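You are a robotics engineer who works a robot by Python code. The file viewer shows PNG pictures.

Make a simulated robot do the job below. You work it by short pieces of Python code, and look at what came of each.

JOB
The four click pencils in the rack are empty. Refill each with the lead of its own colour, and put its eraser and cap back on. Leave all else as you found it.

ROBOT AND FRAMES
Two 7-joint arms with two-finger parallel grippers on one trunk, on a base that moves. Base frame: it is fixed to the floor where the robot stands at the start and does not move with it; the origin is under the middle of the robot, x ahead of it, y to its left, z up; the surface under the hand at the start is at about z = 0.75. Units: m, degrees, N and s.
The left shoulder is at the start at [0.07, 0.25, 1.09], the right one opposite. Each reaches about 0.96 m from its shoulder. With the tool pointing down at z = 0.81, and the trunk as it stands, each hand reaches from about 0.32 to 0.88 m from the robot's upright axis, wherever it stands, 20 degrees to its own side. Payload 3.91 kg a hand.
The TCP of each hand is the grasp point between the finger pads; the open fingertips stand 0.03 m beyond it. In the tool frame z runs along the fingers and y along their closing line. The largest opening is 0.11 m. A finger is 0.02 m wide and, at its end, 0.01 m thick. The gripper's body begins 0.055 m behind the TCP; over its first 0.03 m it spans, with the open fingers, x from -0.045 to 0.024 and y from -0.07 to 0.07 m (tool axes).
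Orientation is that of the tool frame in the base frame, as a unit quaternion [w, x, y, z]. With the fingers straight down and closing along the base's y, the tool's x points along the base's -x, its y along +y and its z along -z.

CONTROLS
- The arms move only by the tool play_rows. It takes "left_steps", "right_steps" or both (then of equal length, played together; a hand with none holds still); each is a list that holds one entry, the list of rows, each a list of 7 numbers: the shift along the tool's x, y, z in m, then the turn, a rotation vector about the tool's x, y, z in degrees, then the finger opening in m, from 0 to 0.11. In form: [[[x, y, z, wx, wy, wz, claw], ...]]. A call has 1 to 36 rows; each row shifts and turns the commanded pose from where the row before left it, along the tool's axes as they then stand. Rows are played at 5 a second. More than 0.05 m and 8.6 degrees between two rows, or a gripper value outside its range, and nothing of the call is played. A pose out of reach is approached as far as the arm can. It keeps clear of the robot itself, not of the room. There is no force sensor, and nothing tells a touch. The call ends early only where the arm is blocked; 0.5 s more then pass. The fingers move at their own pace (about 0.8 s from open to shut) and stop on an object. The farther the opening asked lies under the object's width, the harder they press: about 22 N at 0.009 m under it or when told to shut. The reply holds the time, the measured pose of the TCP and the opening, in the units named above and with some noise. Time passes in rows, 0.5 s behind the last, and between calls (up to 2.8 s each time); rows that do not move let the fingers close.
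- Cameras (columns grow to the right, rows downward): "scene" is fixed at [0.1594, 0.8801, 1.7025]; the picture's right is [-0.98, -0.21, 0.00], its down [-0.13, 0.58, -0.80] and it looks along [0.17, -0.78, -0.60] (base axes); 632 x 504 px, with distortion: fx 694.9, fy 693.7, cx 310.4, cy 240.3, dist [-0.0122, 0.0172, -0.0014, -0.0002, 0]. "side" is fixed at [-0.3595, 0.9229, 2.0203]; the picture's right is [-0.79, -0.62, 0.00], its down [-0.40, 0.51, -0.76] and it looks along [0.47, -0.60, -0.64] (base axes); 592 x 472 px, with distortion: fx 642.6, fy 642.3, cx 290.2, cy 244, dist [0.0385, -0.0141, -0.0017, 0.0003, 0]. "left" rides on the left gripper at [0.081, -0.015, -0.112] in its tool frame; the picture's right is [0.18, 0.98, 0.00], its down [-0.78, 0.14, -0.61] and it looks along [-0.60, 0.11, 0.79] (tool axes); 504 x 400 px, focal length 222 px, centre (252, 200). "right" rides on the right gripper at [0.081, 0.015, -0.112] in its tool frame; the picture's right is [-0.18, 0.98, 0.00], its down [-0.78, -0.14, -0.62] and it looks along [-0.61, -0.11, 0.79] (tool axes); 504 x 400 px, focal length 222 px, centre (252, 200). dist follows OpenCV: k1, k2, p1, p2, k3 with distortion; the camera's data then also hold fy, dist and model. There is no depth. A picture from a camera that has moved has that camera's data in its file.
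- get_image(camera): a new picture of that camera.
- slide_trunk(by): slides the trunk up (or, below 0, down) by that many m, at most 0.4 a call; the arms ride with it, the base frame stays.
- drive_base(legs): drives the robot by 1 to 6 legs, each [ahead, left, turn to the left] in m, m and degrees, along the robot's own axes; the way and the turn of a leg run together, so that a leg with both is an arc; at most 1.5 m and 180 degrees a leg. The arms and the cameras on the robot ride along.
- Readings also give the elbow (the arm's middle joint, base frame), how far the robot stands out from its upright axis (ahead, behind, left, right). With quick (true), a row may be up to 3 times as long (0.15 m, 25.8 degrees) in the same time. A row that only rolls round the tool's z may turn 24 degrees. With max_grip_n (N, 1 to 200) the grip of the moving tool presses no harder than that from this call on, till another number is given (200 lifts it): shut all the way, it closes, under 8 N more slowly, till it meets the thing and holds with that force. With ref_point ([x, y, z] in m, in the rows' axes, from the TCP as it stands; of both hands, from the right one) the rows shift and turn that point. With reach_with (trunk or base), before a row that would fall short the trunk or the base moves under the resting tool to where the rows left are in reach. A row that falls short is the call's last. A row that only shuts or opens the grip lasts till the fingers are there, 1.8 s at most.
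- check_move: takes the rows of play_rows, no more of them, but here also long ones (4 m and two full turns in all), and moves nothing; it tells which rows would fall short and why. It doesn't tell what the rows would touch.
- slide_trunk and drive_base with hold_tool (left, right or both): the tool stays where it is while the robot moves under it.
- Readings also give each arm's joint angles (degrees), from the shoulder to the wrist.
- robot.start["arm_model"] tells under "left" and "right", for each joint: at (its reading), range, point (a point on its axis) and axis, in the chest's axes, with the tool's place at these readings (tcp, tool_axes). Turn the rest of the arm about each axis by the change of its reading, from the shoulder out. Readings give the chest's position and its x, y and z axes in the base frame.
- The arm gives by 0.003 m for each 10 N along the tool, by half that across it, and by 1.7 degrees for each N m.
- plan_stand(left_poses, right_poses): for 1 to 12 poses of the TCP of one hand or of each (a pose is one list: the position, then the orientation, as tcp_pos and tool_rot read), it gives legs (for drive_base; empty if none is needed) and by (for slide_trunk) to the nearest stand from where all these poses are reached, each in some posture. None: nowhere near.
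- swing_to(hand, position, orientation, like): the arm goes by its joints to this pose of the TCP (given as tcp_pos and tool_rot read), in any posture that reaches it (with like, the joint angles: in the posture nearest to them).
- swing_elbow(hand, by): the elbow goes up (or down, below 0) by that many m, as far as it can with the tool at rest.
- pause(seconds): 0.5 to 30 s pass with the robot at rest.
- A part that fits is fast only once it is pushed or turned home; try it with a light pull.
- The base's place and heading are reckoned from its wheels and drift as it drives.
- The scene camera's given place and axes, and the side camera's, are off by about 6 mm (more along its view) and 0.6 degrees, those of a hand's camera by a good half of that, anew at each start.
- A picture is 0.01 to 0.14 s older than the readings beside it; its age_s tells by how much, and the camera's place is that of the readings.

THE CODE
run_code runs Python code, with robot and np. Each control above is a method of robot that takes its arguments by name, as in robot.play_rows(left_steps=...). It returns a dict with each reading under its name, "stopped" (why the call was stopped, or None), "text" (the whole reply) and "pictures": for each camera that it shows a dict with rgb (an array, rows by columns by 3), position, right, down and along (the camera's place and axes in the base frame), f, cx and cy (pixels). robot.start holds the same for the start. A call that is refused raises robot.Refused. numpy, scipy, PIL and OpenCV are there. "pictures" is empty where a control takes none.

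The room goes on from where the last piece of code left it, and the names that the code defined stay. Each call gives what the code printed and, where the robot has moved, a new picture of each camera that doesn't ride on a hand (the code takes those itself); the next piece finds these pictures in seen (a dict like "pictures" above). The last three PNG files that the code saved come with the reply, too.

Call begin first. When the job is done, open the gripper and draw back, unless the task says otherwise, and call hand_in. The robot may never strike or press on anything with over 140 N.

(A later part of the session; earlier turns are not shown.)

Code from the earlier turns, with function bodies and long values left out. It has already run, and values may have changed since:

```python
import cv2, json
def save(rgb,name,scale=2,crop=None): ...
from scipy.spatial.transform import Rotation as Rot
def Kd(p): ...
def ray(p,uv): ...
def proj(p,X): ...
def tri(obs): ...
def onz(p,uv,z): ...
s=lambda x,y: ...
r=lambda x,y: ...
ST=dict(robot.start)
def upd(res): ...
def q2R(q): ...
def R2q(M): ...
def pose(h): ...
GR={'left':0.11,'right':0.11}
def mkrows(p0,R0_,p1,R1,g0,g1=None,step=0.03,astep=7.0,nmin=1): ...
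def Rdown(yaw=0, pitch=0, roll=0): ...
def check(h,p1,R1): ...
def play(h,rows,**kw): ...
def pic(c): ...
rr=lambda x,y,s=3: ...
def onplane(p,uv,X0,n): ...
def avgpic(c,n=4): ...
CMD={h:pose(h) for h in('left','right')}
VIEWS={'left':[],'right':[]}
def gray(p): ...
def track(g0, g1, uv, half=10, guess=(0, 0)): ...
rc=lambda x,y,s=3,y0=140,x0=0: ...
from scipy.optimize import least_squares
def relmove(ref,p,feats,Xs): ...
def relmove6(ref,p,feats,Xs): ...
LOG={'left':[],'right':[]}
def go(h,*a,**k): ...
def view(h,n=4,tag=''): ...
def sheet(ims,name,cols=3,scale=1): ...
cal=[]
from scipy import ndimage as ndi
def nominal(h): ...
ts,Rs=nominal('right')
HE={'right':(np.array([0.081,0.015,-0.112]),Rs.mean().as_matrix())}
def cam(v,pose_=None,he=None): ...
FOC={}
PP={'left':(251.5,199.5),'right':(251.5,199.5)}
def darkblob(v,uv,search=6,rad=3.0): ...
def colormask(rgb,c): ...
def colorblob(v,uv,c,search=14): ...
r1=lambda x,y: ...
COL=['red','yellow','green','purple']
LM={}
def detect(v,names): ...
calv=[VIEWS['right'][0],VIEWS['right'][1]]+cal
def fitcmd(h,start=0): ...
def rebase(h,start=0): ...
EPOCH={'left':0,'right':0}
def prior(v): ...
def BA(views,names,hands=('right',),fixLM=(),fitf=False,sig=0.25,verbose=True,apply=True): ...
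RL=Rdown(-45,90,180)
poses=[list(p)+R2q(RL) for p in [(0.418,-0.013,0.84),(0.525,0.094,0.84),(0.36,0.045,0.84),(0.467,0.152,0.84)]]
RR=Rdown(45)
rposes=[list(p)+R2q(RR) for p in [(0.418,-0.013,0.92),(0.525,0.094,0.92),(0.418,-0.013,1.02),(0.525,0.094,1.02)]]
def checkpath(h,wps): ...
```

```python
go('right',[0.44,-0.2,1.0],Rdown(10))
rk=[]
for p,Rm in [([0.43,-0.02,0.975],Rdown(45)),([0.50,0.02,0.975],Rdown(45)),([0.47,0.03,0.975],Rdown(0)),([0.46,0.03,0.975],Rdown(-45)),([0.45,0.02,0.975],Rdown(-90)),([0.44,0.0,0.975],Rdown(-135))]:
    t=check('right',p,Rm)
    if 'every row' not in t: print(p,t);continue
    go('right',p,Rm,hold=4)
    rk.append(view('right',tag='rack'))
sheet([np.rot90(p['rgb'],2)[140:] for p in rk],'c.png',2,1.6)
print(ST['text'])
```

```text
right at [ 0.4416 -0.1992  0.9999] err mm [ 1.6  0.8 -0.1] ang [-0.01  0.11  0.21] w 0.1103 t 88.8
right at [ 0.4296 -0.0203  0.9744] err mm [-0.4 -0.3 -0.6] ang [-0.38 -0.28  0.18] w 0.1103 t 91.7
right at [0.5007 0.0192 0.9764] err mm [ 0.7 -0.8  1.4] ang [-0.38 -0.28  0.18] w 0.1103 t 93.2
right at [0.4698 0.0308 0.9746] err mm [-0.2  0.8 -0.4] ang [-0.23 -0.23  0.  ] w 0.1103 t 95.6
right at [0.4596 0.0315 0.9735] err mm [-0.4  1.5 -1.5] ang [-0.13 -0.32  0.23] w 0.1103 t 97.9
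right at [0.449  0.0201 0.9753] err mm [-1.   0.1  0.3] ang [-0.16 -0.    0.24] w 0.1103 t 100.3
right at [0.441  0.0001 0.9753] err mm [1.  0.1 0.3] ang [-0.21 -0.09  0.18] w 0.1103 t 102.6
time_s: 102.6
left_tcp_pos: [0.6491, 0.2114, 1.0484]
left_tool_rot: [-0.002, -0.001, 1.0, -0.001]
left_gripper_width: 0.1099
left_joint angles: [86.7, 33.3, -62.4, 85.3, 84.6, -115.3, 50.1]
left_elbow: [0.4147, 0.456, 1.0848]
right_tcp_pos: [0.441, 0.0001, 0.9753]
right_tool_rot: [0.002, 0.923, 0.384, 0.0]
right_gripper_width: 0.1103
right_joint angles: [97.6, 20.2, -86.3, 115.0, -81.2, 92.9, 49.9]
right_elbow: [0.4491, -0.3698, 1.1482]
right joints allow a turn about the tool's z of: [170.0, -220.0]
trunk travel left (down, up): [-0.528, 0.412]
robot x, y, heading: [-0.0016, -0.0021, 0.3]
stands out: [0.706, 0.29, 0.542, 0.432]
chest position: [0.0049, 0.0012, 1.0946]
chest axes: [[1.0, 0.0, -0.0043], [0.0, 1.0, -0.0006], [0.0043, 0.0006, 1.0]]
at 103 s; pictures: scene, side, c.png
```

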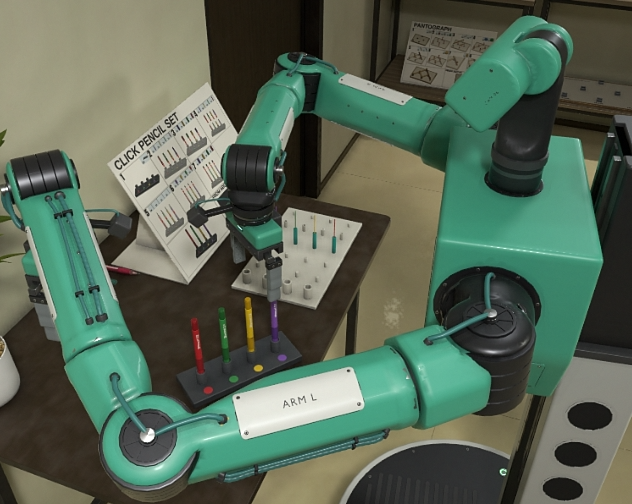

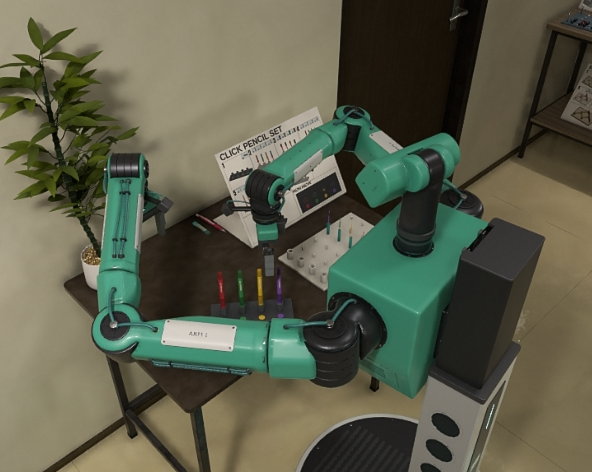

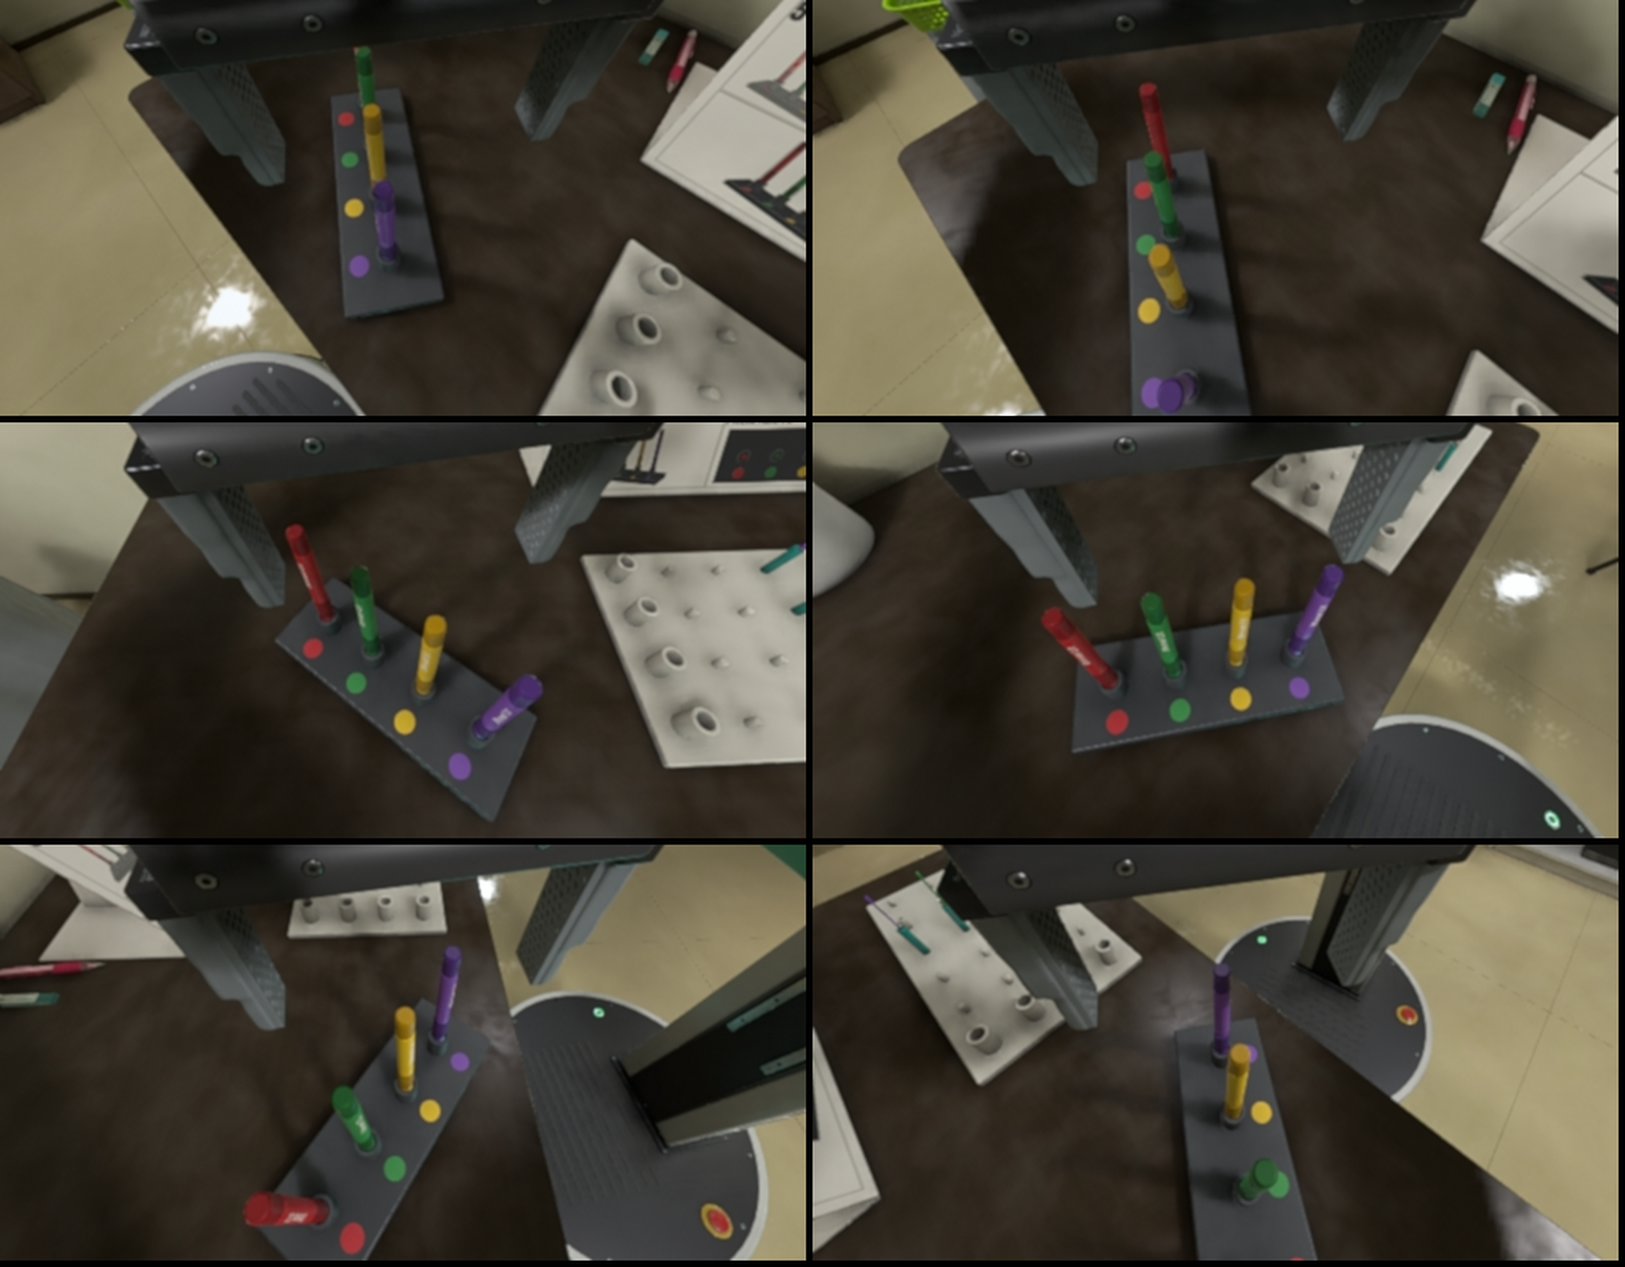

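```python
def rs(k,x,y,cols=2,s=1.6): # sheet px -> raw px
    x=(x+.5)/s-.5-(k%cols)*508;y=(y+.5)/s-.5-(k//cols)*264;return r1(x,y)
ORD=['red','green','yellow','purple']
for c,a,b in zip(ORD,[(313,648),(356,683),(405,722),(460,766)],[(352,1238),(394,1168),(430,1111),(460,1062)]):
    LM['dot_'+c]=tri([(cam(rk[2]),rs(2,*a)),(cam(rk[4]),rs(4,*b))])[0]
for v in rk:v['obs']=detect(v,['dot_'+c for c in ORD])
rk[1]['obs'].pop('dot_purple',None);rk[1]['obs'].pop('dot_green',None);rk[1]['obs'].pop('dot_red',None)
rk[5]['obs'].pop('dot_purple',None);rk[5]['obs'].pop('dot_green',None);rk[5]['obs'].pop('dot_red',None)
print([list(v['obs']) for v in rk])
fitcmd('right')
BA(calv+rk,list(LM))
for n in LM:print(n,LM[n])
TOP={}
for c,a,b,d in zip(ORD,[(295,532),(360,575),(435,625),(530,686)],[(1053,618),(1151,602),(1245,586),(1332,574)],[(259,1211),(343,1098),(405,1015),(452,954)]):
    TOP[c]=tri([(cam(rk[2]),rs(2,*a)),(cam(rk[3]),rs(3,*b)),(cam(rk[4]),rs(4,*d))]);print(c,TOP[c]);TOP[c]=TOP[c][0]
d=LM['dot_red']-LM['dot_purple'];print(np.degrees(np.arctan2(d[1],d[0])),np.linalg.norm(d)/3)
save(np.rot90(rk[3]['rgb'],2),'c.png',6,(120,210,360,360))
```

```text
[['dot_red', 'dot_green', 'dot_yellow', 'dot_purple'], ['dot_yellow'], ['dot_red', 'dot_green', 'dot_yellow', 'dot_purple'], ['dot_red', 'dot_green', 'dot_yellow', 'dot_purple'], ['dot_red', 'dot_green', 'dot_yellow', 'dot_purple'], ['dot_yellow']]
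right 20 rot [-0.0752 -0.0541  0.0608] sd [0.1777 0.157  0.1289] pos sd mm [0.9952 0.6814 0.7665] offset at last [-0.2803  0.1637 -0.409 ]
right dHE [-0.3   0.11  0.02  0.03 -0.09  0.04  0.  ] sd [0.82 0.57 1.17 0.16 0.15 0.2  0.01] t [ 0.0812  0.0168 -0.1116]
rms px 0.07335431850672551 median 0.036288250316204085
pose corr sd [0.3882 0.1933 0.2359 0.0312 0.049  0.0263]
sock_red [ 0.3603 -0.3982  0.7745]
sock_yellow [ 0.4054 -0.4047  0.7748]
sock_green [ 0.4506 -0.4113  0.7749]
sock_purple [ 0.4958 -0.4179  0.775 ]
card_red [ 0.6223 -0.4206  0.7776]
card_green [ 0.6165 -0.4615  0.7774]
card_yellow [ 0.6106 -0.5026  0.7772]
card_purple [ 0.6049 -0.544   0.7768]
dot_red [0.5037 0.1071 0.7677]
dot_green [0.4681 0.0724 0.7676]
dot_yellow [0.4325 0.0377 0.7674]
dot_purple [0.397  0.003  0.7674]
red (array([0.5222, 0.0889, 0.9129]), array([0.0009, 0.0003, 0.0011]))
green (array([0.4868, 0.0536, 0.9123]), array([0.0006, 0.0005, 0.0008]))
yellow (array([0.4507, 0.0195, 0.9154]), array([0.0001, 0.0003, 0.0003]))
purple (array([ 0.4157, -0.0157,  0.9131]), array([0.0008, 0.0004, 0.0005]))
44.30958412135544 0.049692641270899895
at 103 s; pictures: c.png
```

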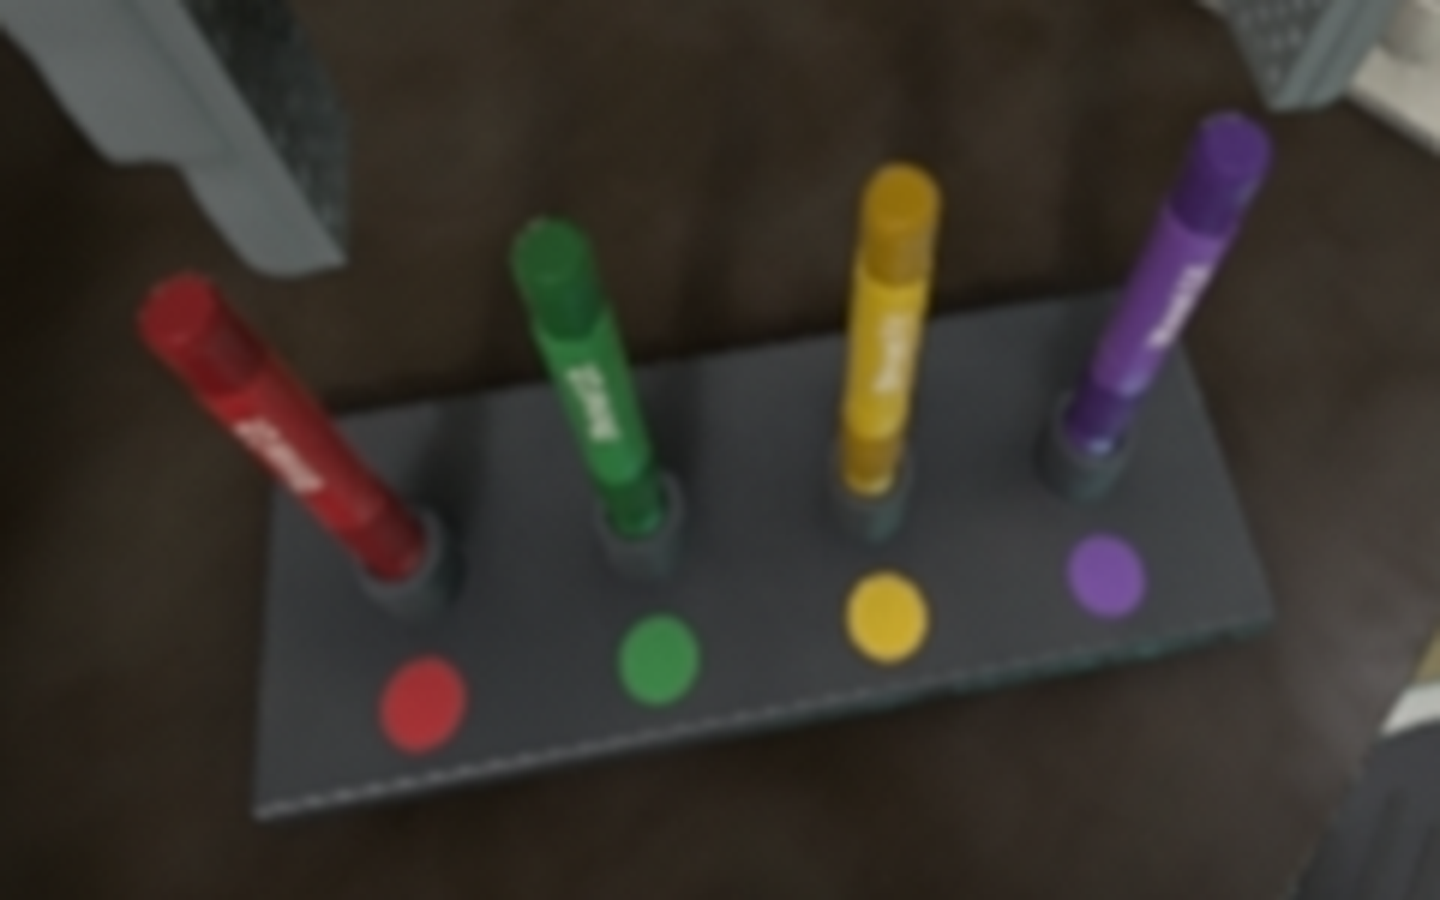

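```python
go('right',[0.45,-0.20,1.0],Rdown(0))
YR=44.3
RL=Rdown(YR-90,90,180);RR=Rdown(YR)
upd(robot.pause(seconds=0.5));CMD['left']=(np.array([0.649,0.211,1.0485]),Rdown(0))
for p,Rm in [([0.60,0.25,1.05],Rdown(-20,45,0)),([0.55,0.25,1.05],Rdown(-30,60,90)),([0.5,0.22,1.02],Rdown(-45,75,179)),([0.42,0.14,1.0],RL)]:
    go('left',p,Rm);print(ST['left_joint angles'],ST['left_elbow'])
print(ST['text'])
P=view('left');save(P['rgb'],'l.png',2)
```

```text
right at [ 0.4496 -0.2015  0.9998] err mm [-0.4 -1.5 -0.2] ang [-0.34  0.    0.23] w 0.1103 t 107.9
left at [0.5986 0.25   1.0506] err mm [-1.4  0.   0.6] ang [ 0.22 -0.05 -0.1 ] w 0.1099 t 111.0
[79.5, 60.4, -61.4, 121.4, 67.0, -74.1, 39.6] [0.2818, 0.5905, 1.0648]
left at [0.5493 0.25   1.0505] err mm [-0.7  0.   0.5] ang [0.17 0.11 0.28] w 0.1099 t 114.4
[79.1, 74.0, -67.5, 132.6, 62.4, -49.5, -51.3] [0.1941, 0.6257, 1.078]
left at [0.4987 0.2191 1.0201] err mm [-1.3 -0.9  0.1] ang [-0.14 -0.22 -0.15] w 0.1099 t 117.7
[77.6, 82.4, -81.5, 138.4, 47.8, -17.4, -139.3] [0.1438, 0.6428, 1.0782]
left at [0.4683 0.1883 1.0129] err mm [48.3 48.3 12.9] ang [6.07 6.68 0.39] w 0.1099 t 118.5
[62.8, 80.3, -72.1, 144.1, 13.0, -19.4, -110.8] [0.1508, 0.6388, 1.0594]
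time_s: 118.5
left_tcp_pos: [0.4683, 0.1883, 1.0129]
left_tool_rot: [0.253, 0.703, -0.29, 0.598]
left_gripper_width: 0.1099
left_joint angles: [62.8, 80.3, -72.1, 144.1, 13.0, -19.4, -110.8]
left_elbow: [0.1508, 0.6388, 1.0594]
left hand out of reach, approached as far as the arm can: row 2 (row 2: joint 4 at its end (1 is at the shoulder); short by 0.013 m and 2.0 degrees)
right_tcp_pos: [0.4498, -0.1993, 1.0017]
right_tool_rot: [0.0, -0.001, 1.0, -0.003]
right_gripper_width: 0.1103
right_joint angles: [91.9, 50.0, -74.8, 124.9, -79.6, 103.1, -104.0]
right_elbow: [0.3431, -0.5474, 1.1077]
left joints allow a turn about the tool's z of: [110.0, -360.0]
trunk travel left (down, up): [-0.525, 0.415]
robot x, y, heading: [-0.0016, -0.0021, 0.3]
stands out: [0.537, 0.29, 0.714, 0.619]
chest position: [0.0036, 0.0006, 1.0923]
chest axes: [[1.0, 0.0, -0.0029], [0.0, 1.0, -0.0005], [0.0029, 0.0005, 1.0]]
at 119 s; pictures: scene, side, l.png
```

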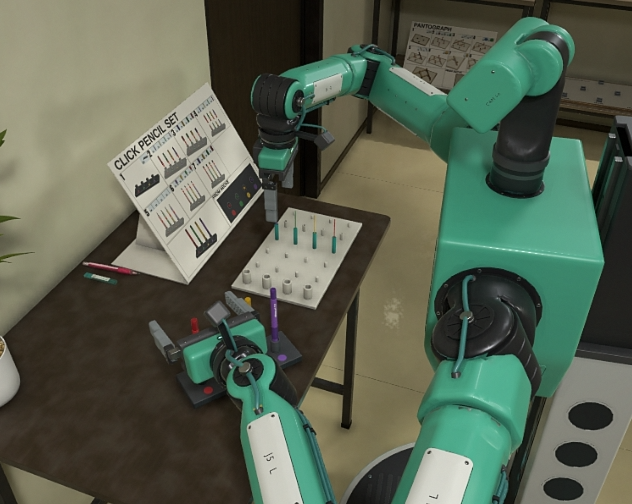

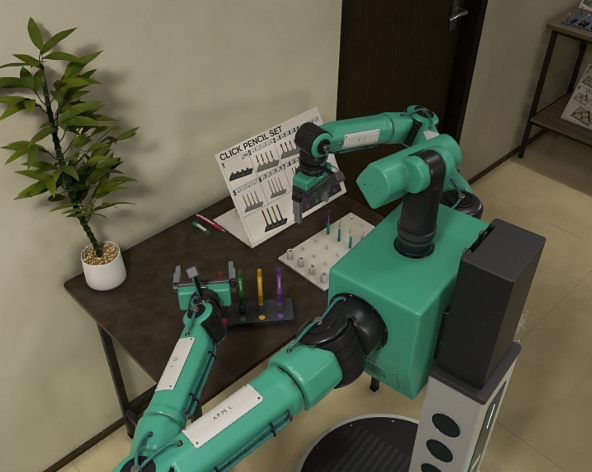

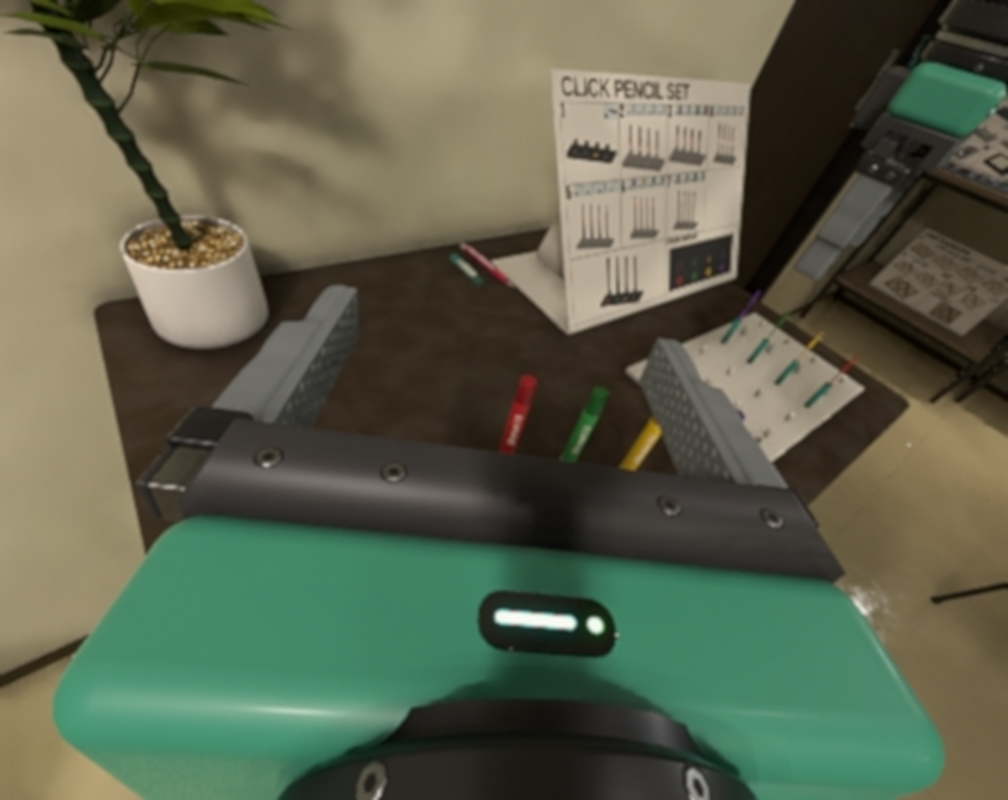

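```python
def play(h,rows,**kw):
    res=None
    for i in range(0,len(rows),36):
        res=upd(robot.play_rows(**{h+'_steps':[rows[i:i+36]]},**kw))
        if 'out of reach' in res['text'] and not res['stopped']: res['stopped']='short'
        if res['stopped']:
            print('STOPPED',res['stopped']);break
    return res
def resync(h):
    upd(robot.pause(seconds=0.6));CMD[h]=pose(h);LOG[h].clear();EPOCH[h]+=1
def view(h,n=4,tag=''):
    p=avgpic(h,n);p['tcp'],p['R']=pose(h);p['tag']=tag;p['w']=ST[h+'_gripper_width'];p['hand']=h;p['cmd']=(CMD[h][0].copy(),CMD[h][1].copy());p['epoch']=EPOCH[h]
    VIEWS[h].append(p);return p
resync('left');VIEWS['left'].clear()
U=np.array([np.cos(np.radians(YR)),np.sin(np.radians(YR)),0]);A=np.array([U[1],-U[0],0]);Z=np.array([0,0,1.])
PEN={c:np.r_[TOP[c][:2],0] for c in ORD}
w1=PEN['red']-0.09*A+0.95*Z;w2=PEN['green']-0.085*A+0.88*Z
print(checkpath('left',[(w1,RL),(w2,RL)]))
go('left',w1,RL);go('left',w2,RL,hold=4)
print(ST['text'])
P=view('left');save(P['rgb'],'l.png',3,(0,0,504,260))
```

```text
every row is in reach
left at [0.4589 0.1523 0.9499] err mm [-0.4 -1.  -0.1] ang [-0.12  0.14  0.29] w 0.1099 t 120.2
left at [0.4267 0.1133 0.881 ] err mm [-0.7 -1.1  1. ] ang [-0.09  0.21  0.11] w 0.1099 t 121.7
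time_s: 121.7
left_tcp_pos: [0.4267, 0.1133, 0.881]
left_tool_rot: [0.275, 0.653, -0.273, 0.651]
left_gripper_width: 0.1099
left_joint angles: [23.4, 61.8, -64.0, 139.7, -48.1, -25.7, -86.2]
left_elbow: [0.1611, 0.5931, 0.9058]
right_tcp_pos: [0.4497, -0.1996, 1.0016]
right_tool_rot: [0.0, -0.001, 1.0, -0.003]
right_gripper_width: 0.1103
right_joint angles: [92.1, 49.9, -74.7, 124.8, -79.3, 103.3, -104.0]
right_elbow: [0.3393, -0.5457, 1.106]
left joints allow a turn about the tool's z of: [100.0, -360.0]
trunk travel left (down, up): [-0.525, 0.415]
robot x, y, heading: [-0.0016, -0.0021, 0.3]
stands out: [0.497, 0.29, 0.669, 0.619]
chest position: [0.0034, 0.0004, 1.0913]
chest axes: [[1.0, 0.0, -0.0028], [0.0, 1.0, -0.0002], [0.0028, 0.0002, 1.0]]
at 122 s; pictures: scene, side, l.png
```

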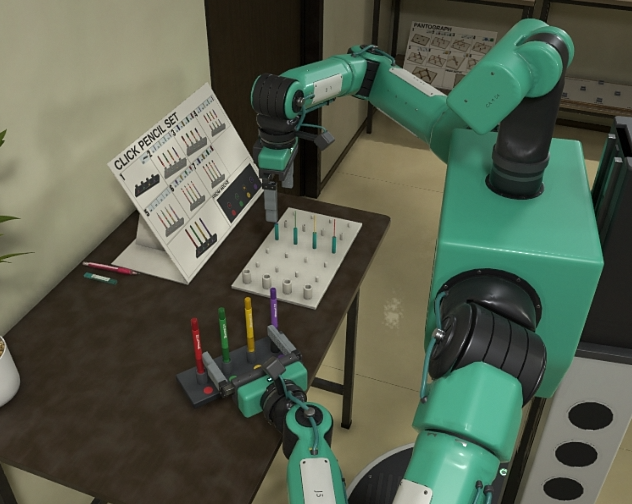

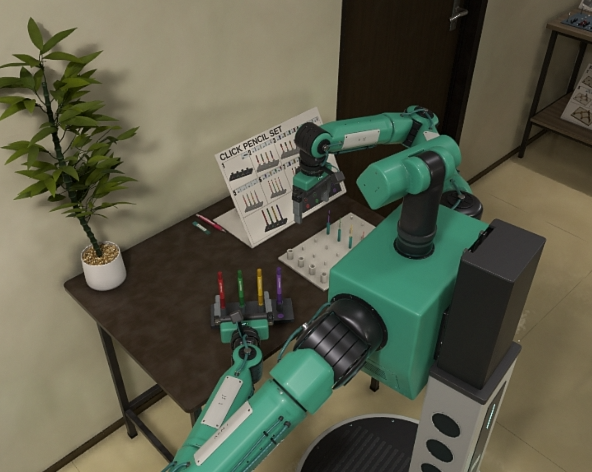

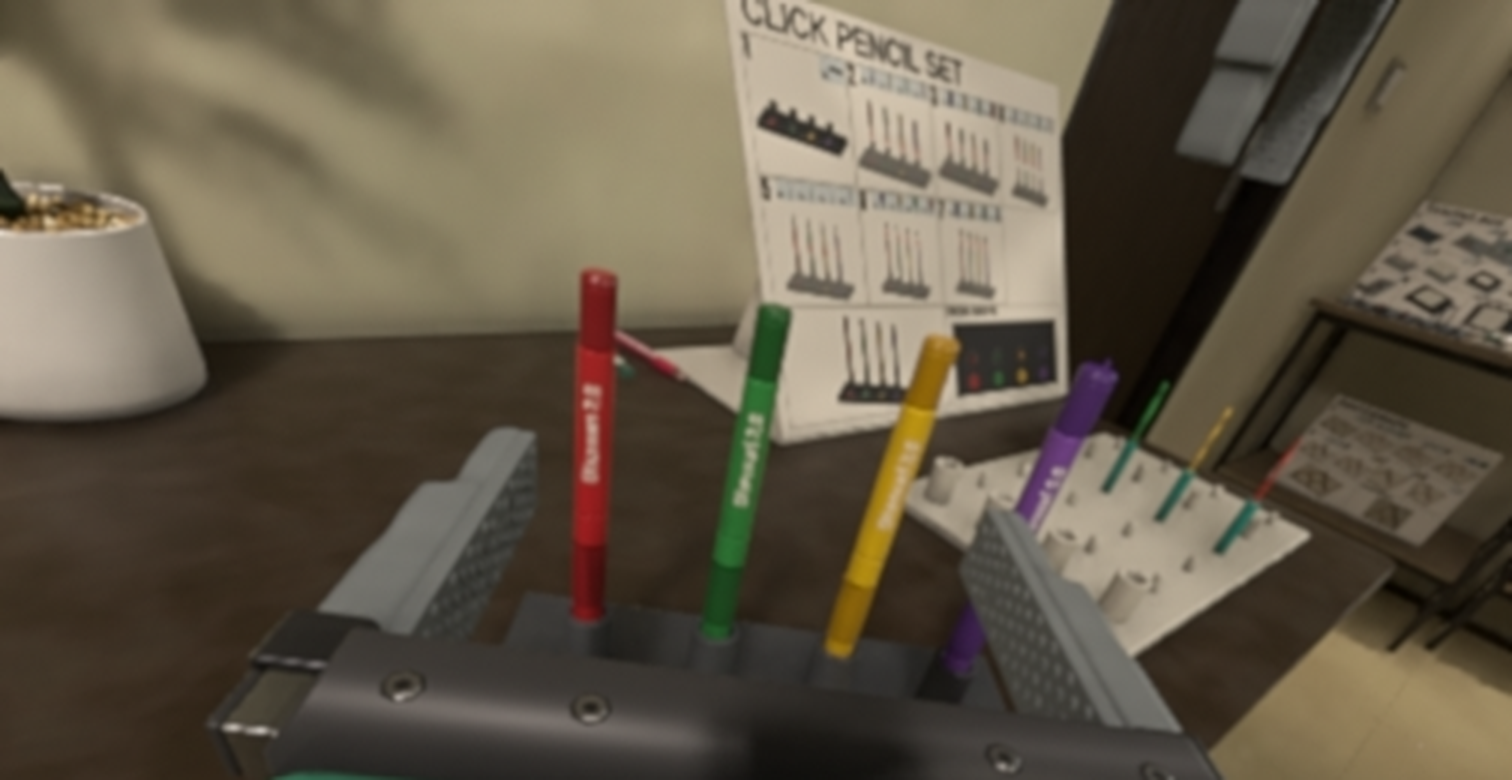

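```python
lv=[]
def RLx(dy=0,pitch=90,roll=0): return Rdown(YR-90+dy,pitch,180+roll)
mid=(PEN['green']+PEN['yellow'])/2
for p,Rm in [(PEN['green']-0.115*A+0.845*Z,RL),(mid-0.09*A+0.86*Z,RLx(0,70)),(PEN['yellow']-0.085*A+0.85*Z,RLx(0,60)),(mid-0.09*A+0.86*Z,RLx(0,70,30)),(mid-0.09*A+0.86*Z,RLx(0,70,-30)),(PEN['red']-0.09*A+0.86*Z,RLx(-22,70)),(PEN['yellow']-0.085*A+0.86*Z,RLx(18,65)),(PEN['yellow']-0.11*A+0.84*Z,RLx(0,85)),(PEN['red']-0.11*A+0.845*Z,RL)]:
    t=check2=checkpath('left',[(p,Rm)])
    if 'every row' not in t: print(p,t);continue
    go('left',p,Rm,hold=4);print(ST['left_joint angles'],ST['left_elbow'])
    lv.append(view('left',tag='cal'))
sheet([p['rgb'][:260] for p in lv],'c.png',3,1)
ts,Rs=nominal('left');print(ts.mean(0),Rs.mean().as_matrix())
HE['left']=(np.array([0.081,-0.015,-0.112]),Rs.mean().as_matrix())
```

```text
left at [0.407  0.1347 0.8453] err mm [ 0.5 -1.2  0.3] ang [-0.09  0.21 -0.04] w 0.1099 t 123.6
[10.5, 63.8, -57.3, 137.7, -66.8, -22.1, -72.6] [0.1152, 0.5986, 0.9051]
[0.4059 0.1009 0.86  ] left hand would fall short: row 1 (row 1: joint 4 at its end (1 is at the shoulder); short by 0.01 m and 5.0 degrees; the last pose is in reach with the trunk moved by 0.05 m; with reach_with the robot looks for a place from which the rows are in reach)
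[0.3913 0.0803 0.85  ] left hand would fall short: row 1 (row 1: joint 4 at its end (1 is at the shoulder); short by 0.029 m and 15.0 degrees; the last pose is in reach with the trunk moved by 0.05 m; with reach_with the robot looks for a place from which the rows are in reach)
[0.4059 0.1009 0.86  ] left hand would fall short: row 1 (row 1: joint 4 at its end (1 is at the shoulder); short by 0.007 m and 7.0 degrees; the last pose is in reach with the trunk moved by 0.05 m; with reach_with the robot looks for a place from which the rows are in reach)
[0.4059 0.1009 0.86  ] left hand would fall short: row 1 (row 1: joint 4 at its end (1 is at the shoulder); short by 0.011 m and 10.0 degrees; the last pose is in reach with the trunk moved by 0.05 m; with reach_with the robot looks for a place from which the rows are in reach)
left at [0.4606 0.1531 0.8598] err mm [ 1.3 -0.2 -0.2] ang [-0.13  0.1  -0.09] w 0.1099 t 125.7
[80.0, 70.1, -109.6, 129.7, -27.4, 3.4, -86.0] [0.219, 0.6188, 1.0581]
[0.3913 0.0803 0.86  ] left hand would fall short: row 2 (row 2: joint 4 at its end (1 is at the shoulder); short by 0.045 m and 18.0 degrees; the last pose is in reach with the trunk moved by 0.1 m; with reach_with the robot looks for a place from which the rows are in reach)
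left at [0.3732 0.0964 0.841 ] err mm [-0.7 -1.8  1. ] ang [-0.02  0.38 -0.12] w 0.1099 t 127.4
[37.2, 61.9, -91.0, 142.2, -55.4, -38.5, -83.1] [0.1927, 0.5937, 0.9267]
left at [0.446  0.1663 0.8443] err mm [ 0.6 -1.4 -0.7] ang [ 0.14  0.12 -0.18] w 0.1099 t 129.1
[36.1, 70.4, -80.3, 132.5, -79.5, -27.0, -49.5] [0.165, 0.6176, 0.9699]
[ 0.0812 -0.0146 -0.1131] [[ 0.1778 -0.7761 -0.605 ]
 [ 0.9841  0.1404  0.109 ]
 [ 0.0003 -0.6148  0.7887]]
at 129 s; pictures: scene, side, c.png
```

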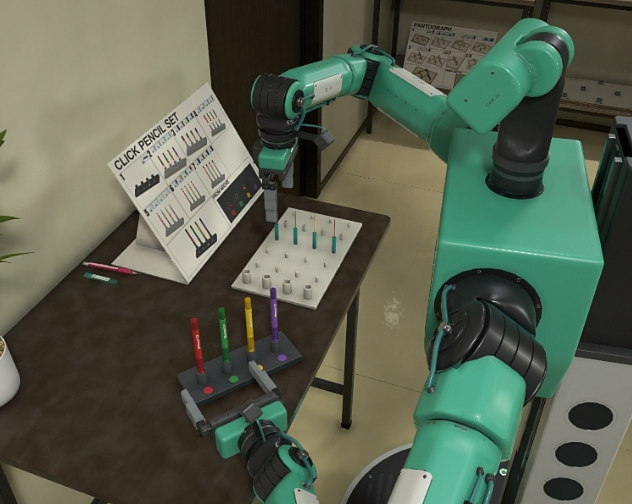

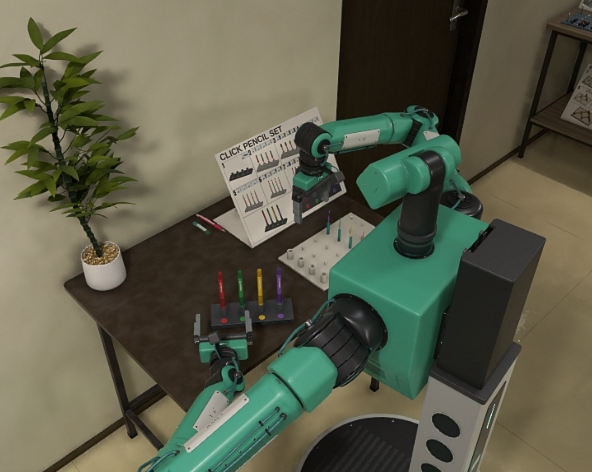

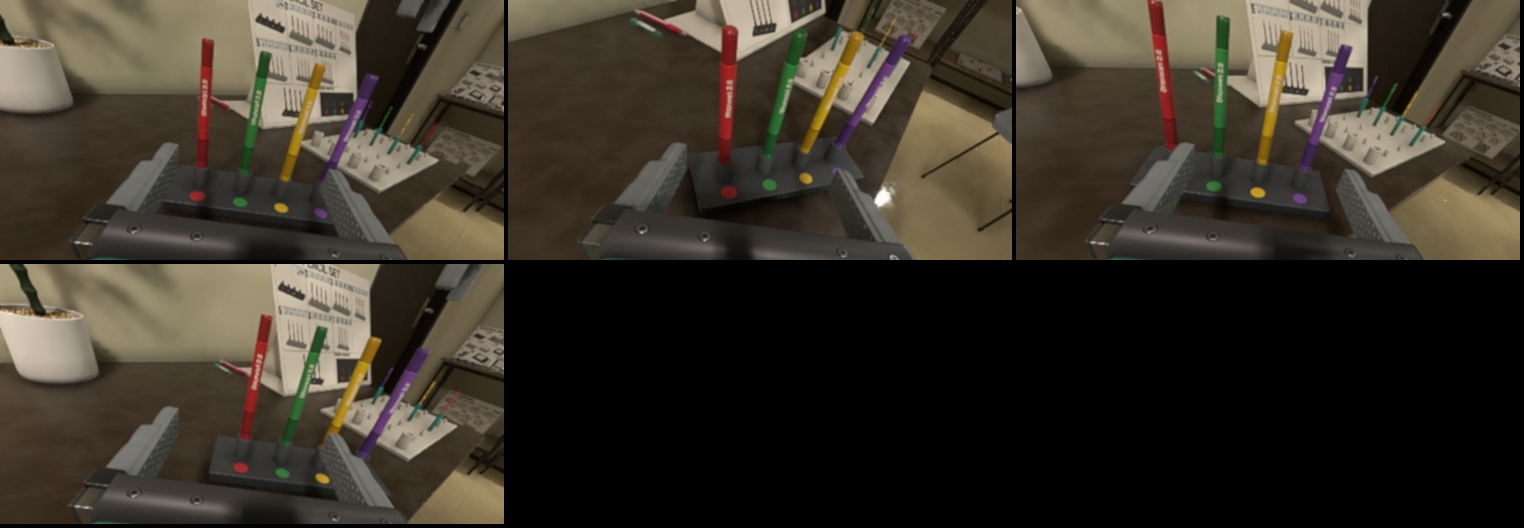

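```python
for p,Rm in [(PEN['red']-0.12*A+0.865*Z,RLx(0,82,28)),(PEN['green']-0.12*A+0.865*Z,RLx(0,85,-25)),(PEN['red']-0.115*A+0.86*Z,RLx(-10,78,0)),(PEN['red']-0.11*A+0.845*Z,RL)]:
    t=checkpath('left',[(p,Rm)])
    if 'every row' not in t: print(p,t);continue
    go('left',p,Rm,hold=4)
    lv.append(view('left',tag='cal'))
rebase('left')
for v in lv:
    v['obs']=detect(v,['dot_'+c for c in ORD]);print({k:(u-proj(cam(v),LM[k])).round(1).tolist() for k,u in v['obs'].items()})
go('left',g=0.0,hold=6);go('right',g=0.0,hold=6)
FL=view('left',8,'shut');FR=view('right',8,'shut')
def overlay(v,pts=(),lines=(),crop=(0,0,504,400),s=4,toolframe=False,rot=False,gain=1.0,gamma=1.0):
    c=cam(v) if not toolframe else cam(v,(np.zeros(3),np.eye(3)))
    x0,y0,x1,y1=crop
    im=255*(np.clip(v['rgb'][y0:y1,x0:x1]*gain,0,255)/255)**gamma
    im=cv2.resize(im.astype(np.float32),None,fx=s,fy=s,interpolation=cv2.INTER_CUBIC).clip(0,255).astype(np.uint8).copy()
    T=lambda X:tuple(int(round(16*a)) for a in (proj(c,np.array(X,float))-[x0,y0]+.5)*s-.5)
    for X in pts:cv2.circle(im,T(X),32,(0,255,255),-1,cv2.LINE_AA,4)
    for ln in lines:
        for a,b in zip(ln[:-1],ln[1:]):cv2.line(im,T(a),T(b),(0,255,255),1,cv2.LINE_AA,4)
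    return np.rot90(im,2) if rot else im
def fingerlines(w):
    out=[]
    for sg in(1,-1):
        y=sg*w/2;out.append([(0.01,y,-0.02),(0.01,y,0.03),(-0.01,y,0.03)]);out.append([(0.01,y,0.03),(0.01,y+sg*0.01,0.03)])
    return out
sheet([overlay(v,[(0,0,0)],fingerlines(v['w']),(190,70,320,230),6,True,gamma=0.7) for v in(FL,FR)],'c.png',2)
print(FL['w'],FR['w'])
```

```text
left at [0.4381 0.174  0.8649] err mm [-0.3 -0.8 -0.1] ang [-0.16  0.21 -0.06] w 0.1099 t 131.0
left at [0.4041 0.1392 0.8655] err mm [ 1.1 -0.3  0.5] ang [-0.21  0.31 -0.09] w 0.1099 t 133.5
left at [0.4432 0.1712 0.8579] err mm [ 1.3 -0.  -2.1] ang [-0.21  0.14 -0.07] w 0.1099 t 136.0
left at [0.4464 0.1671 0.8429] err mm [ 1.  -0.6 -2.1] ang [-0.05  0.29 -0.43] w 0.1099 t 137.5
left 10 rot [-0.0932  0.2111 -0.0667] sd [0.0967 0.0861 0.1761] pos sd mm [0.818  0.5502 0.9718] offset at last [ 0.3287 -0.8936 -0.339 ]
{'dot_red': [0.8, 0.2], 'dot_green': [0.3, 0.0], 'dot_yellow': [-0.5, -0.3], 'dot_purple': [-0.8, -0.4]}
{'dot_red': [-0.4, 0.0], 'dot_green': [-1.1, 0.1], 'dot_yellow': [-1.2, 0.2], 'dot_purple': [-5.1, -2.1]}
{'dot_green': [2.1, 0.5], 'dot_yellow': [1.6, 0.2], 'dot_purple': [0.8, -0.1]}
{'dot_red': [0.7, -0.2], 'dot_green': [-0.3, -0.6], 'dot_yellow': [-0.9, -0.9]}
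{'dot_red': [0.6, 0.2], 'dot_green': [-0.3, 0.1], 'dot_yellow': [-1.1, 0.0], 'dot_purple': [-2.2, 0.1]}
{'dot_green': [0.5, -0.7], 'dot_yellow': [0.2, -1.1], 'dot_purple': [-0.4, -2.0]}
{'dot_red': [-0.3, -0.2], 'dot_green': [-1.1, -0.4], 'dot_yellow': [-1.4, -0.6]}
{'dot_red': [0.7, 0.4], 'dot_green': [-0.3, 0.1], 'dot_yellow': [-1.0, -0.1]}
left at [0.4461 0.1668 0.8426] err mm [ 0.4  0.  -2.1] ang [ 0.12 -0.14 -0.36] w 0.0 t 140.1
right at [ 0.4499 -0.1991  1.0014] err mm [-0.1  0.9  1.4] ang [-0.34 -0.11  0.11] w 0.0 t 142.5
0.0 0.0
at 143 s; pictures: scene, side, c.png
```

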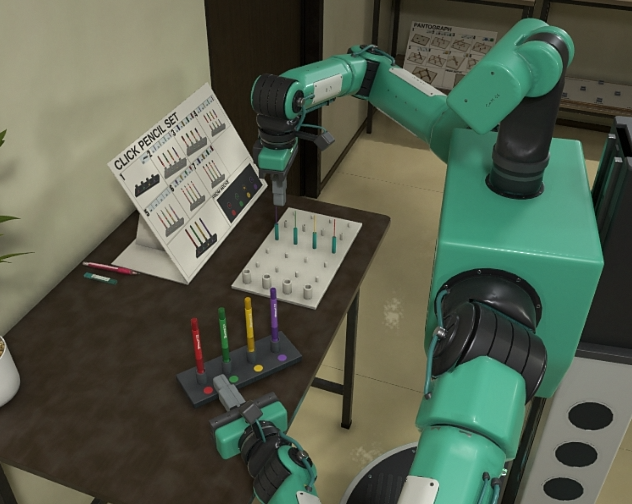

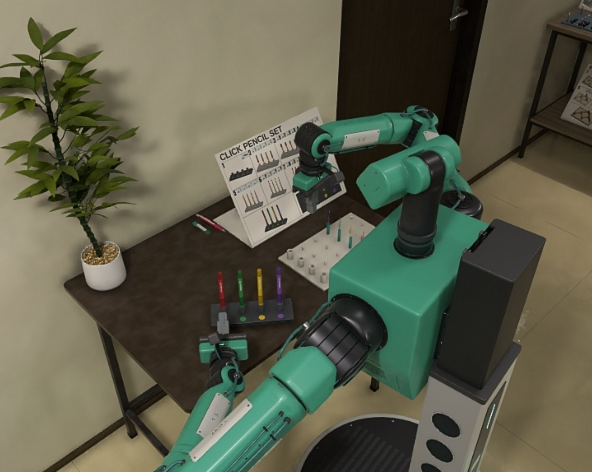

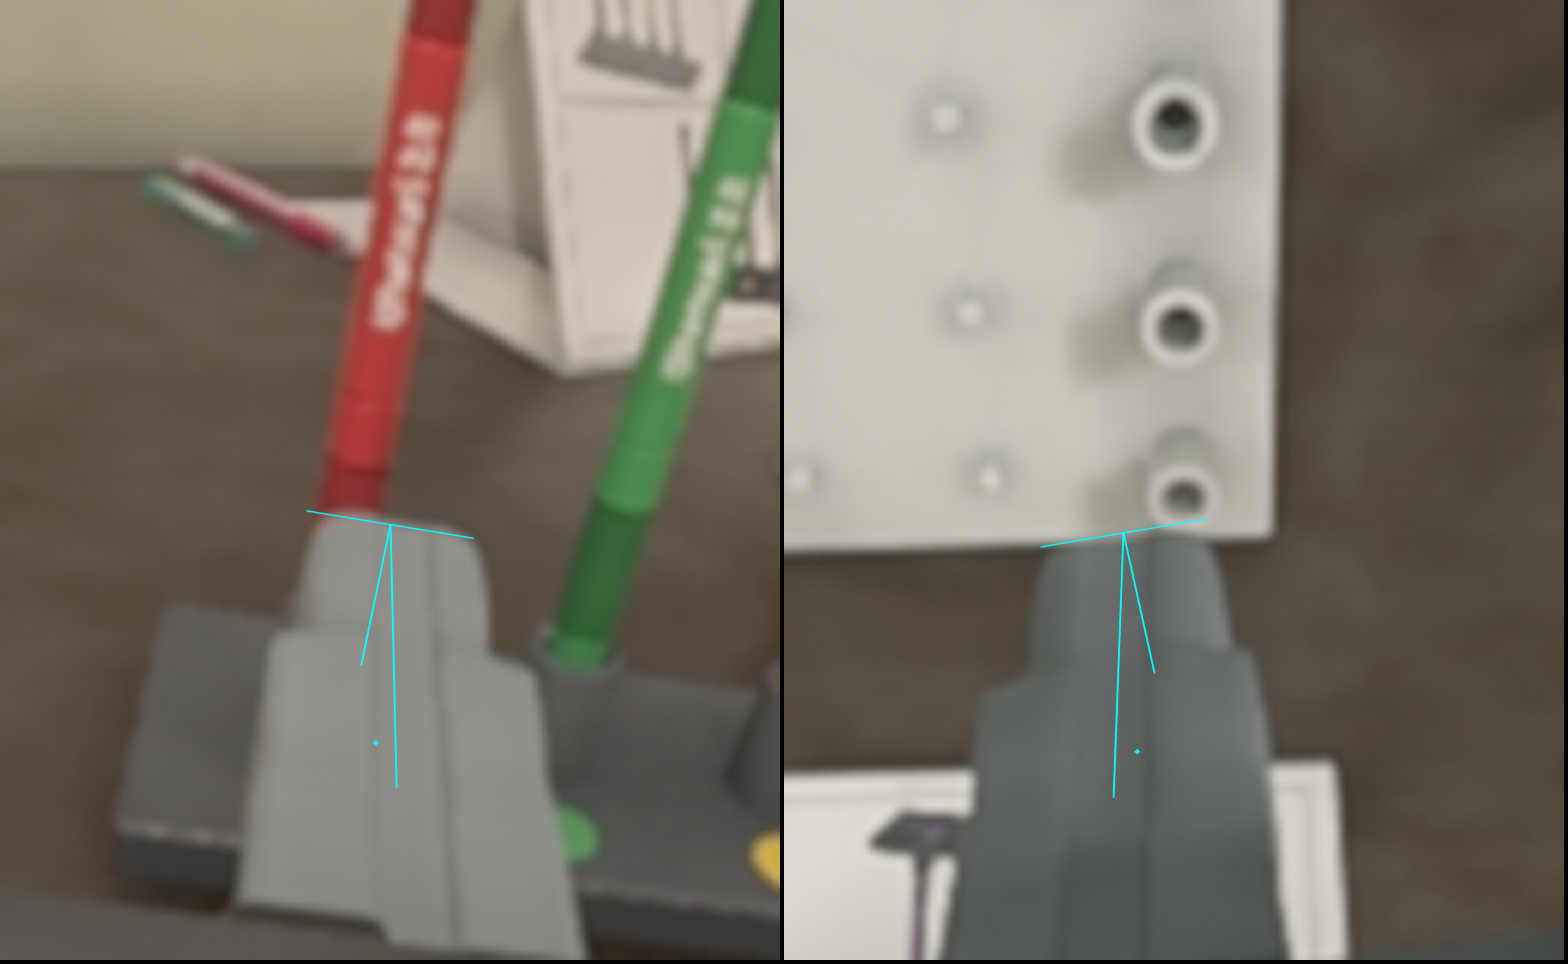

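```python
lv[1]['obs'].pop('dot_purple',None)
BA(calv+rk+lv,list(LM),hands=('right','left'))
for n in LM:print(n,LM[n])
def rectify(v,O,ex,ey,xr,yr,res=0.0001,c=None):
    # image of plane O+x*ex+y*ey ; y up
    c=cam(v) if c is None else c
    xs=np.arange(xr[0],xr[1],res);ys=np.arange(yr[1],yr[0],-res)
    X=np.array(O)[None,None]+xs[None,:,None]*np.array(ex)+ys[:,None,None]*np.array(ey)
    Xc=(X-c['position'])@np.array([c['right'],c['down'],c['along']]).T
    u=(Xc[...,0]/Xc[...,2]*c['f']+c['cx']).astype(np.float32);w=(Xc[...,1]/Xc[...,2]*c['f']+c['cy']).astype(np.float32)
    return cv2.remap(np.asarray(v['rgb'],np.float32),u,w,cv2.INTER_CUBIC),xs,ys
def ticks(im,xs,ys,dx=0.005,dy=0.005,gamma=0.75,cx=True,y0=0):
    im=(255*(np.clip(im,0,255)/255)**gamma).astype(np.uint8).copy();res=xs[1]-xs[0]
    for y in np.arange(np.ceil((ys[-1]+y0)/dy)*dy,ys[0]+y0,dy):
        j=int(round((ys[0]+y0-y)/res));cv2.line(im,(0,j),(12,j),(0,255,255),1);cv2.putText(im,'%d'%round(y*1000),(14,j+4),0,0.4,(0,255,255),1)
        cv2.line(im,(len(xs)-12,j),(len(xs),j),(0,255,255),1)
    for x in np.arange(np.ceil(xs[0]/dx)*dx,xs[-1],dx):
        i=int(round((x-xs[0])/res));cv2.line(im,(i,0),(i,10),(0,255,255),1);cv2.line(im,(i,len(ys)-10),(i,len(ys)),(0,255,255),1)
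    if cx:
        i=int(round(-xs[0]/res));im[::6,i]=(0,255,255)
    return im
ims=[]
for c in ORD:
    ims.append(ticks(*rectify(lv[0],PEN[c],-U,Z,(-0.02,0.02),(0.755,0.925),0.00014)))
sheet(ims,'c.png',4)
```

```text
right dHE [-0.04  0.04  0.4  -0.01 -0.03  0.06  0.  ] sd [0.79 0.55 0.94 0.15 0.14 0.17 0.01] t [ 0.0811  0.0168 -0.1112]
left dHE [ 2.83 -2.12 -2.32 -0.32  0.23  0.3  -0.  ] sd [1.57 1.66 1.53 0.38 0.35 0.22 0.01] t [ 0.0838 -0.0171 -0.1143]
rms px 0.0823235569958561 median 0.043833410685756746
pose corr sd [0.3454 0.2345 0.2448 0.0375 0.0426 0.0294]
sock_red [ 0.3604 -0.3981  0.7743]
sock_yellow [ 0.4055 -0.4047  0.7746]
sock_green [ 0.4506 -0.4113  0.7747]
sock_purple [ 0.4957 -0.418   0.7748]
card_red [ 0.6221 -0.4208  0.7775]
card_green [ 0.6163 -0.4616  0.7772]
card_yellow [ 0.6104 -0.5028  0.777 ]
card_purple [ 0.6046 -0.5441  0.7766]
dot_red [0.5039 0.107  0.7673]
dot_green [0.4683 0.0724 0.7672]
dot_yellow [0.4326 0.0377 0.7671]
dot_purple [0.3971 0.003  0.767 ]
at 143 s; pictures: c.png
```

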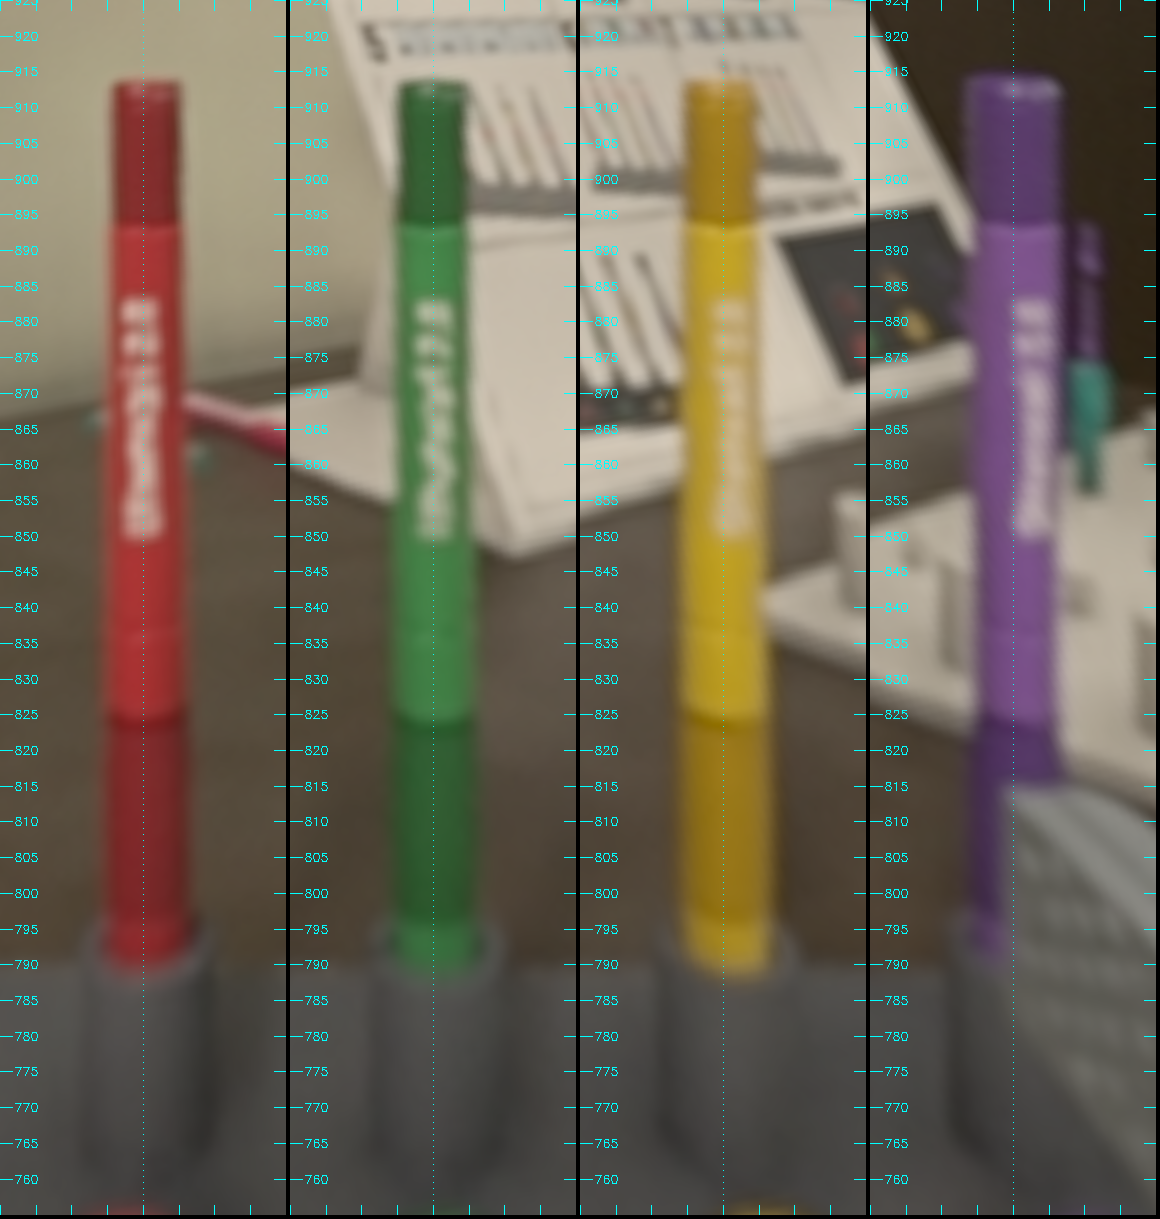

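```python
for c in ORD: PEN[c]=np.r_[(LM['dot_'+c]+0.026*A)[:2],0]
TX=LM['sock_purple']-LM['sock_red'];TX[2]=0;TX/=np.linalg.norm(TX);TY=np.cross(Z,TX);print(TX,np.degrees(np.arctan2(TX[1],TX[0])))
# peg tops (bright blobs), lead tops, tray corners
def brightblob(v,uv,search=5):
    w=dict(v);w['rgb']=255-v['rgb'];g=gray(v);x,y=int(round(uv[0])),int(round(uv[1]))
    dog=ndi.gaussian_filter(g,1.5)-ndi.gaussian_filter(g,4)
    sub=dog[y-search:y+search+1,x-search:x+search+1];j,i=np.unravel_index(sub.argmax(),sub.shape);x+=i-search;y+=j-search
    s_=dog[y-3:y+4,x-3:x+4];w=np.clip(s_-0.5*s_.max(),0,None);yy,xx=np.mgrid[-3:4,-3:4]
    return np.array([x+(w*xx).sum()/w.sum(),y+(w*yy).sum()/w.sum()])
print('corner',tri([(cam(cal[0]),r1(287.5,74)),(cam(cal[3]),r1(219.5,358-264)),(cam(cal[5]),r1(1177-1016,439-264))]))
print('corner',tri([(cam(cal[0]),r1(342.5,252.5)),(cam(cal[3]),r1(371,431-264)),(cam(cal[5]),r1(1302-1016,337.5-264))]))
ims=[]
for v in [cal[0],cal[3],cal[4],cal[5],cal[6],cal[1]]:
    im,xs,ys=rectify(v,np.r_[LM['sock_red'][:2],0.768],TX,TY,(-0.02,0.16),(-0.075,0.02),0.00025)
    ims.append(ticks(im,xs,ys,0.01,0.01,1.3))
sheet(ims,'c.png',2)
```

```text
[ 0.9894 -0.1455  0.    ] -8.367405289864465
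corner (array([ 0.5095, -0.5004,  0.7547]), array([0.001 , 0.0007, 0.0004]))
corner (array([ 0.3245, -0.4703,  0.7591]), array([0.0007, 0.0002, 0.0009]))
at 143 s; pictures: c.png
```

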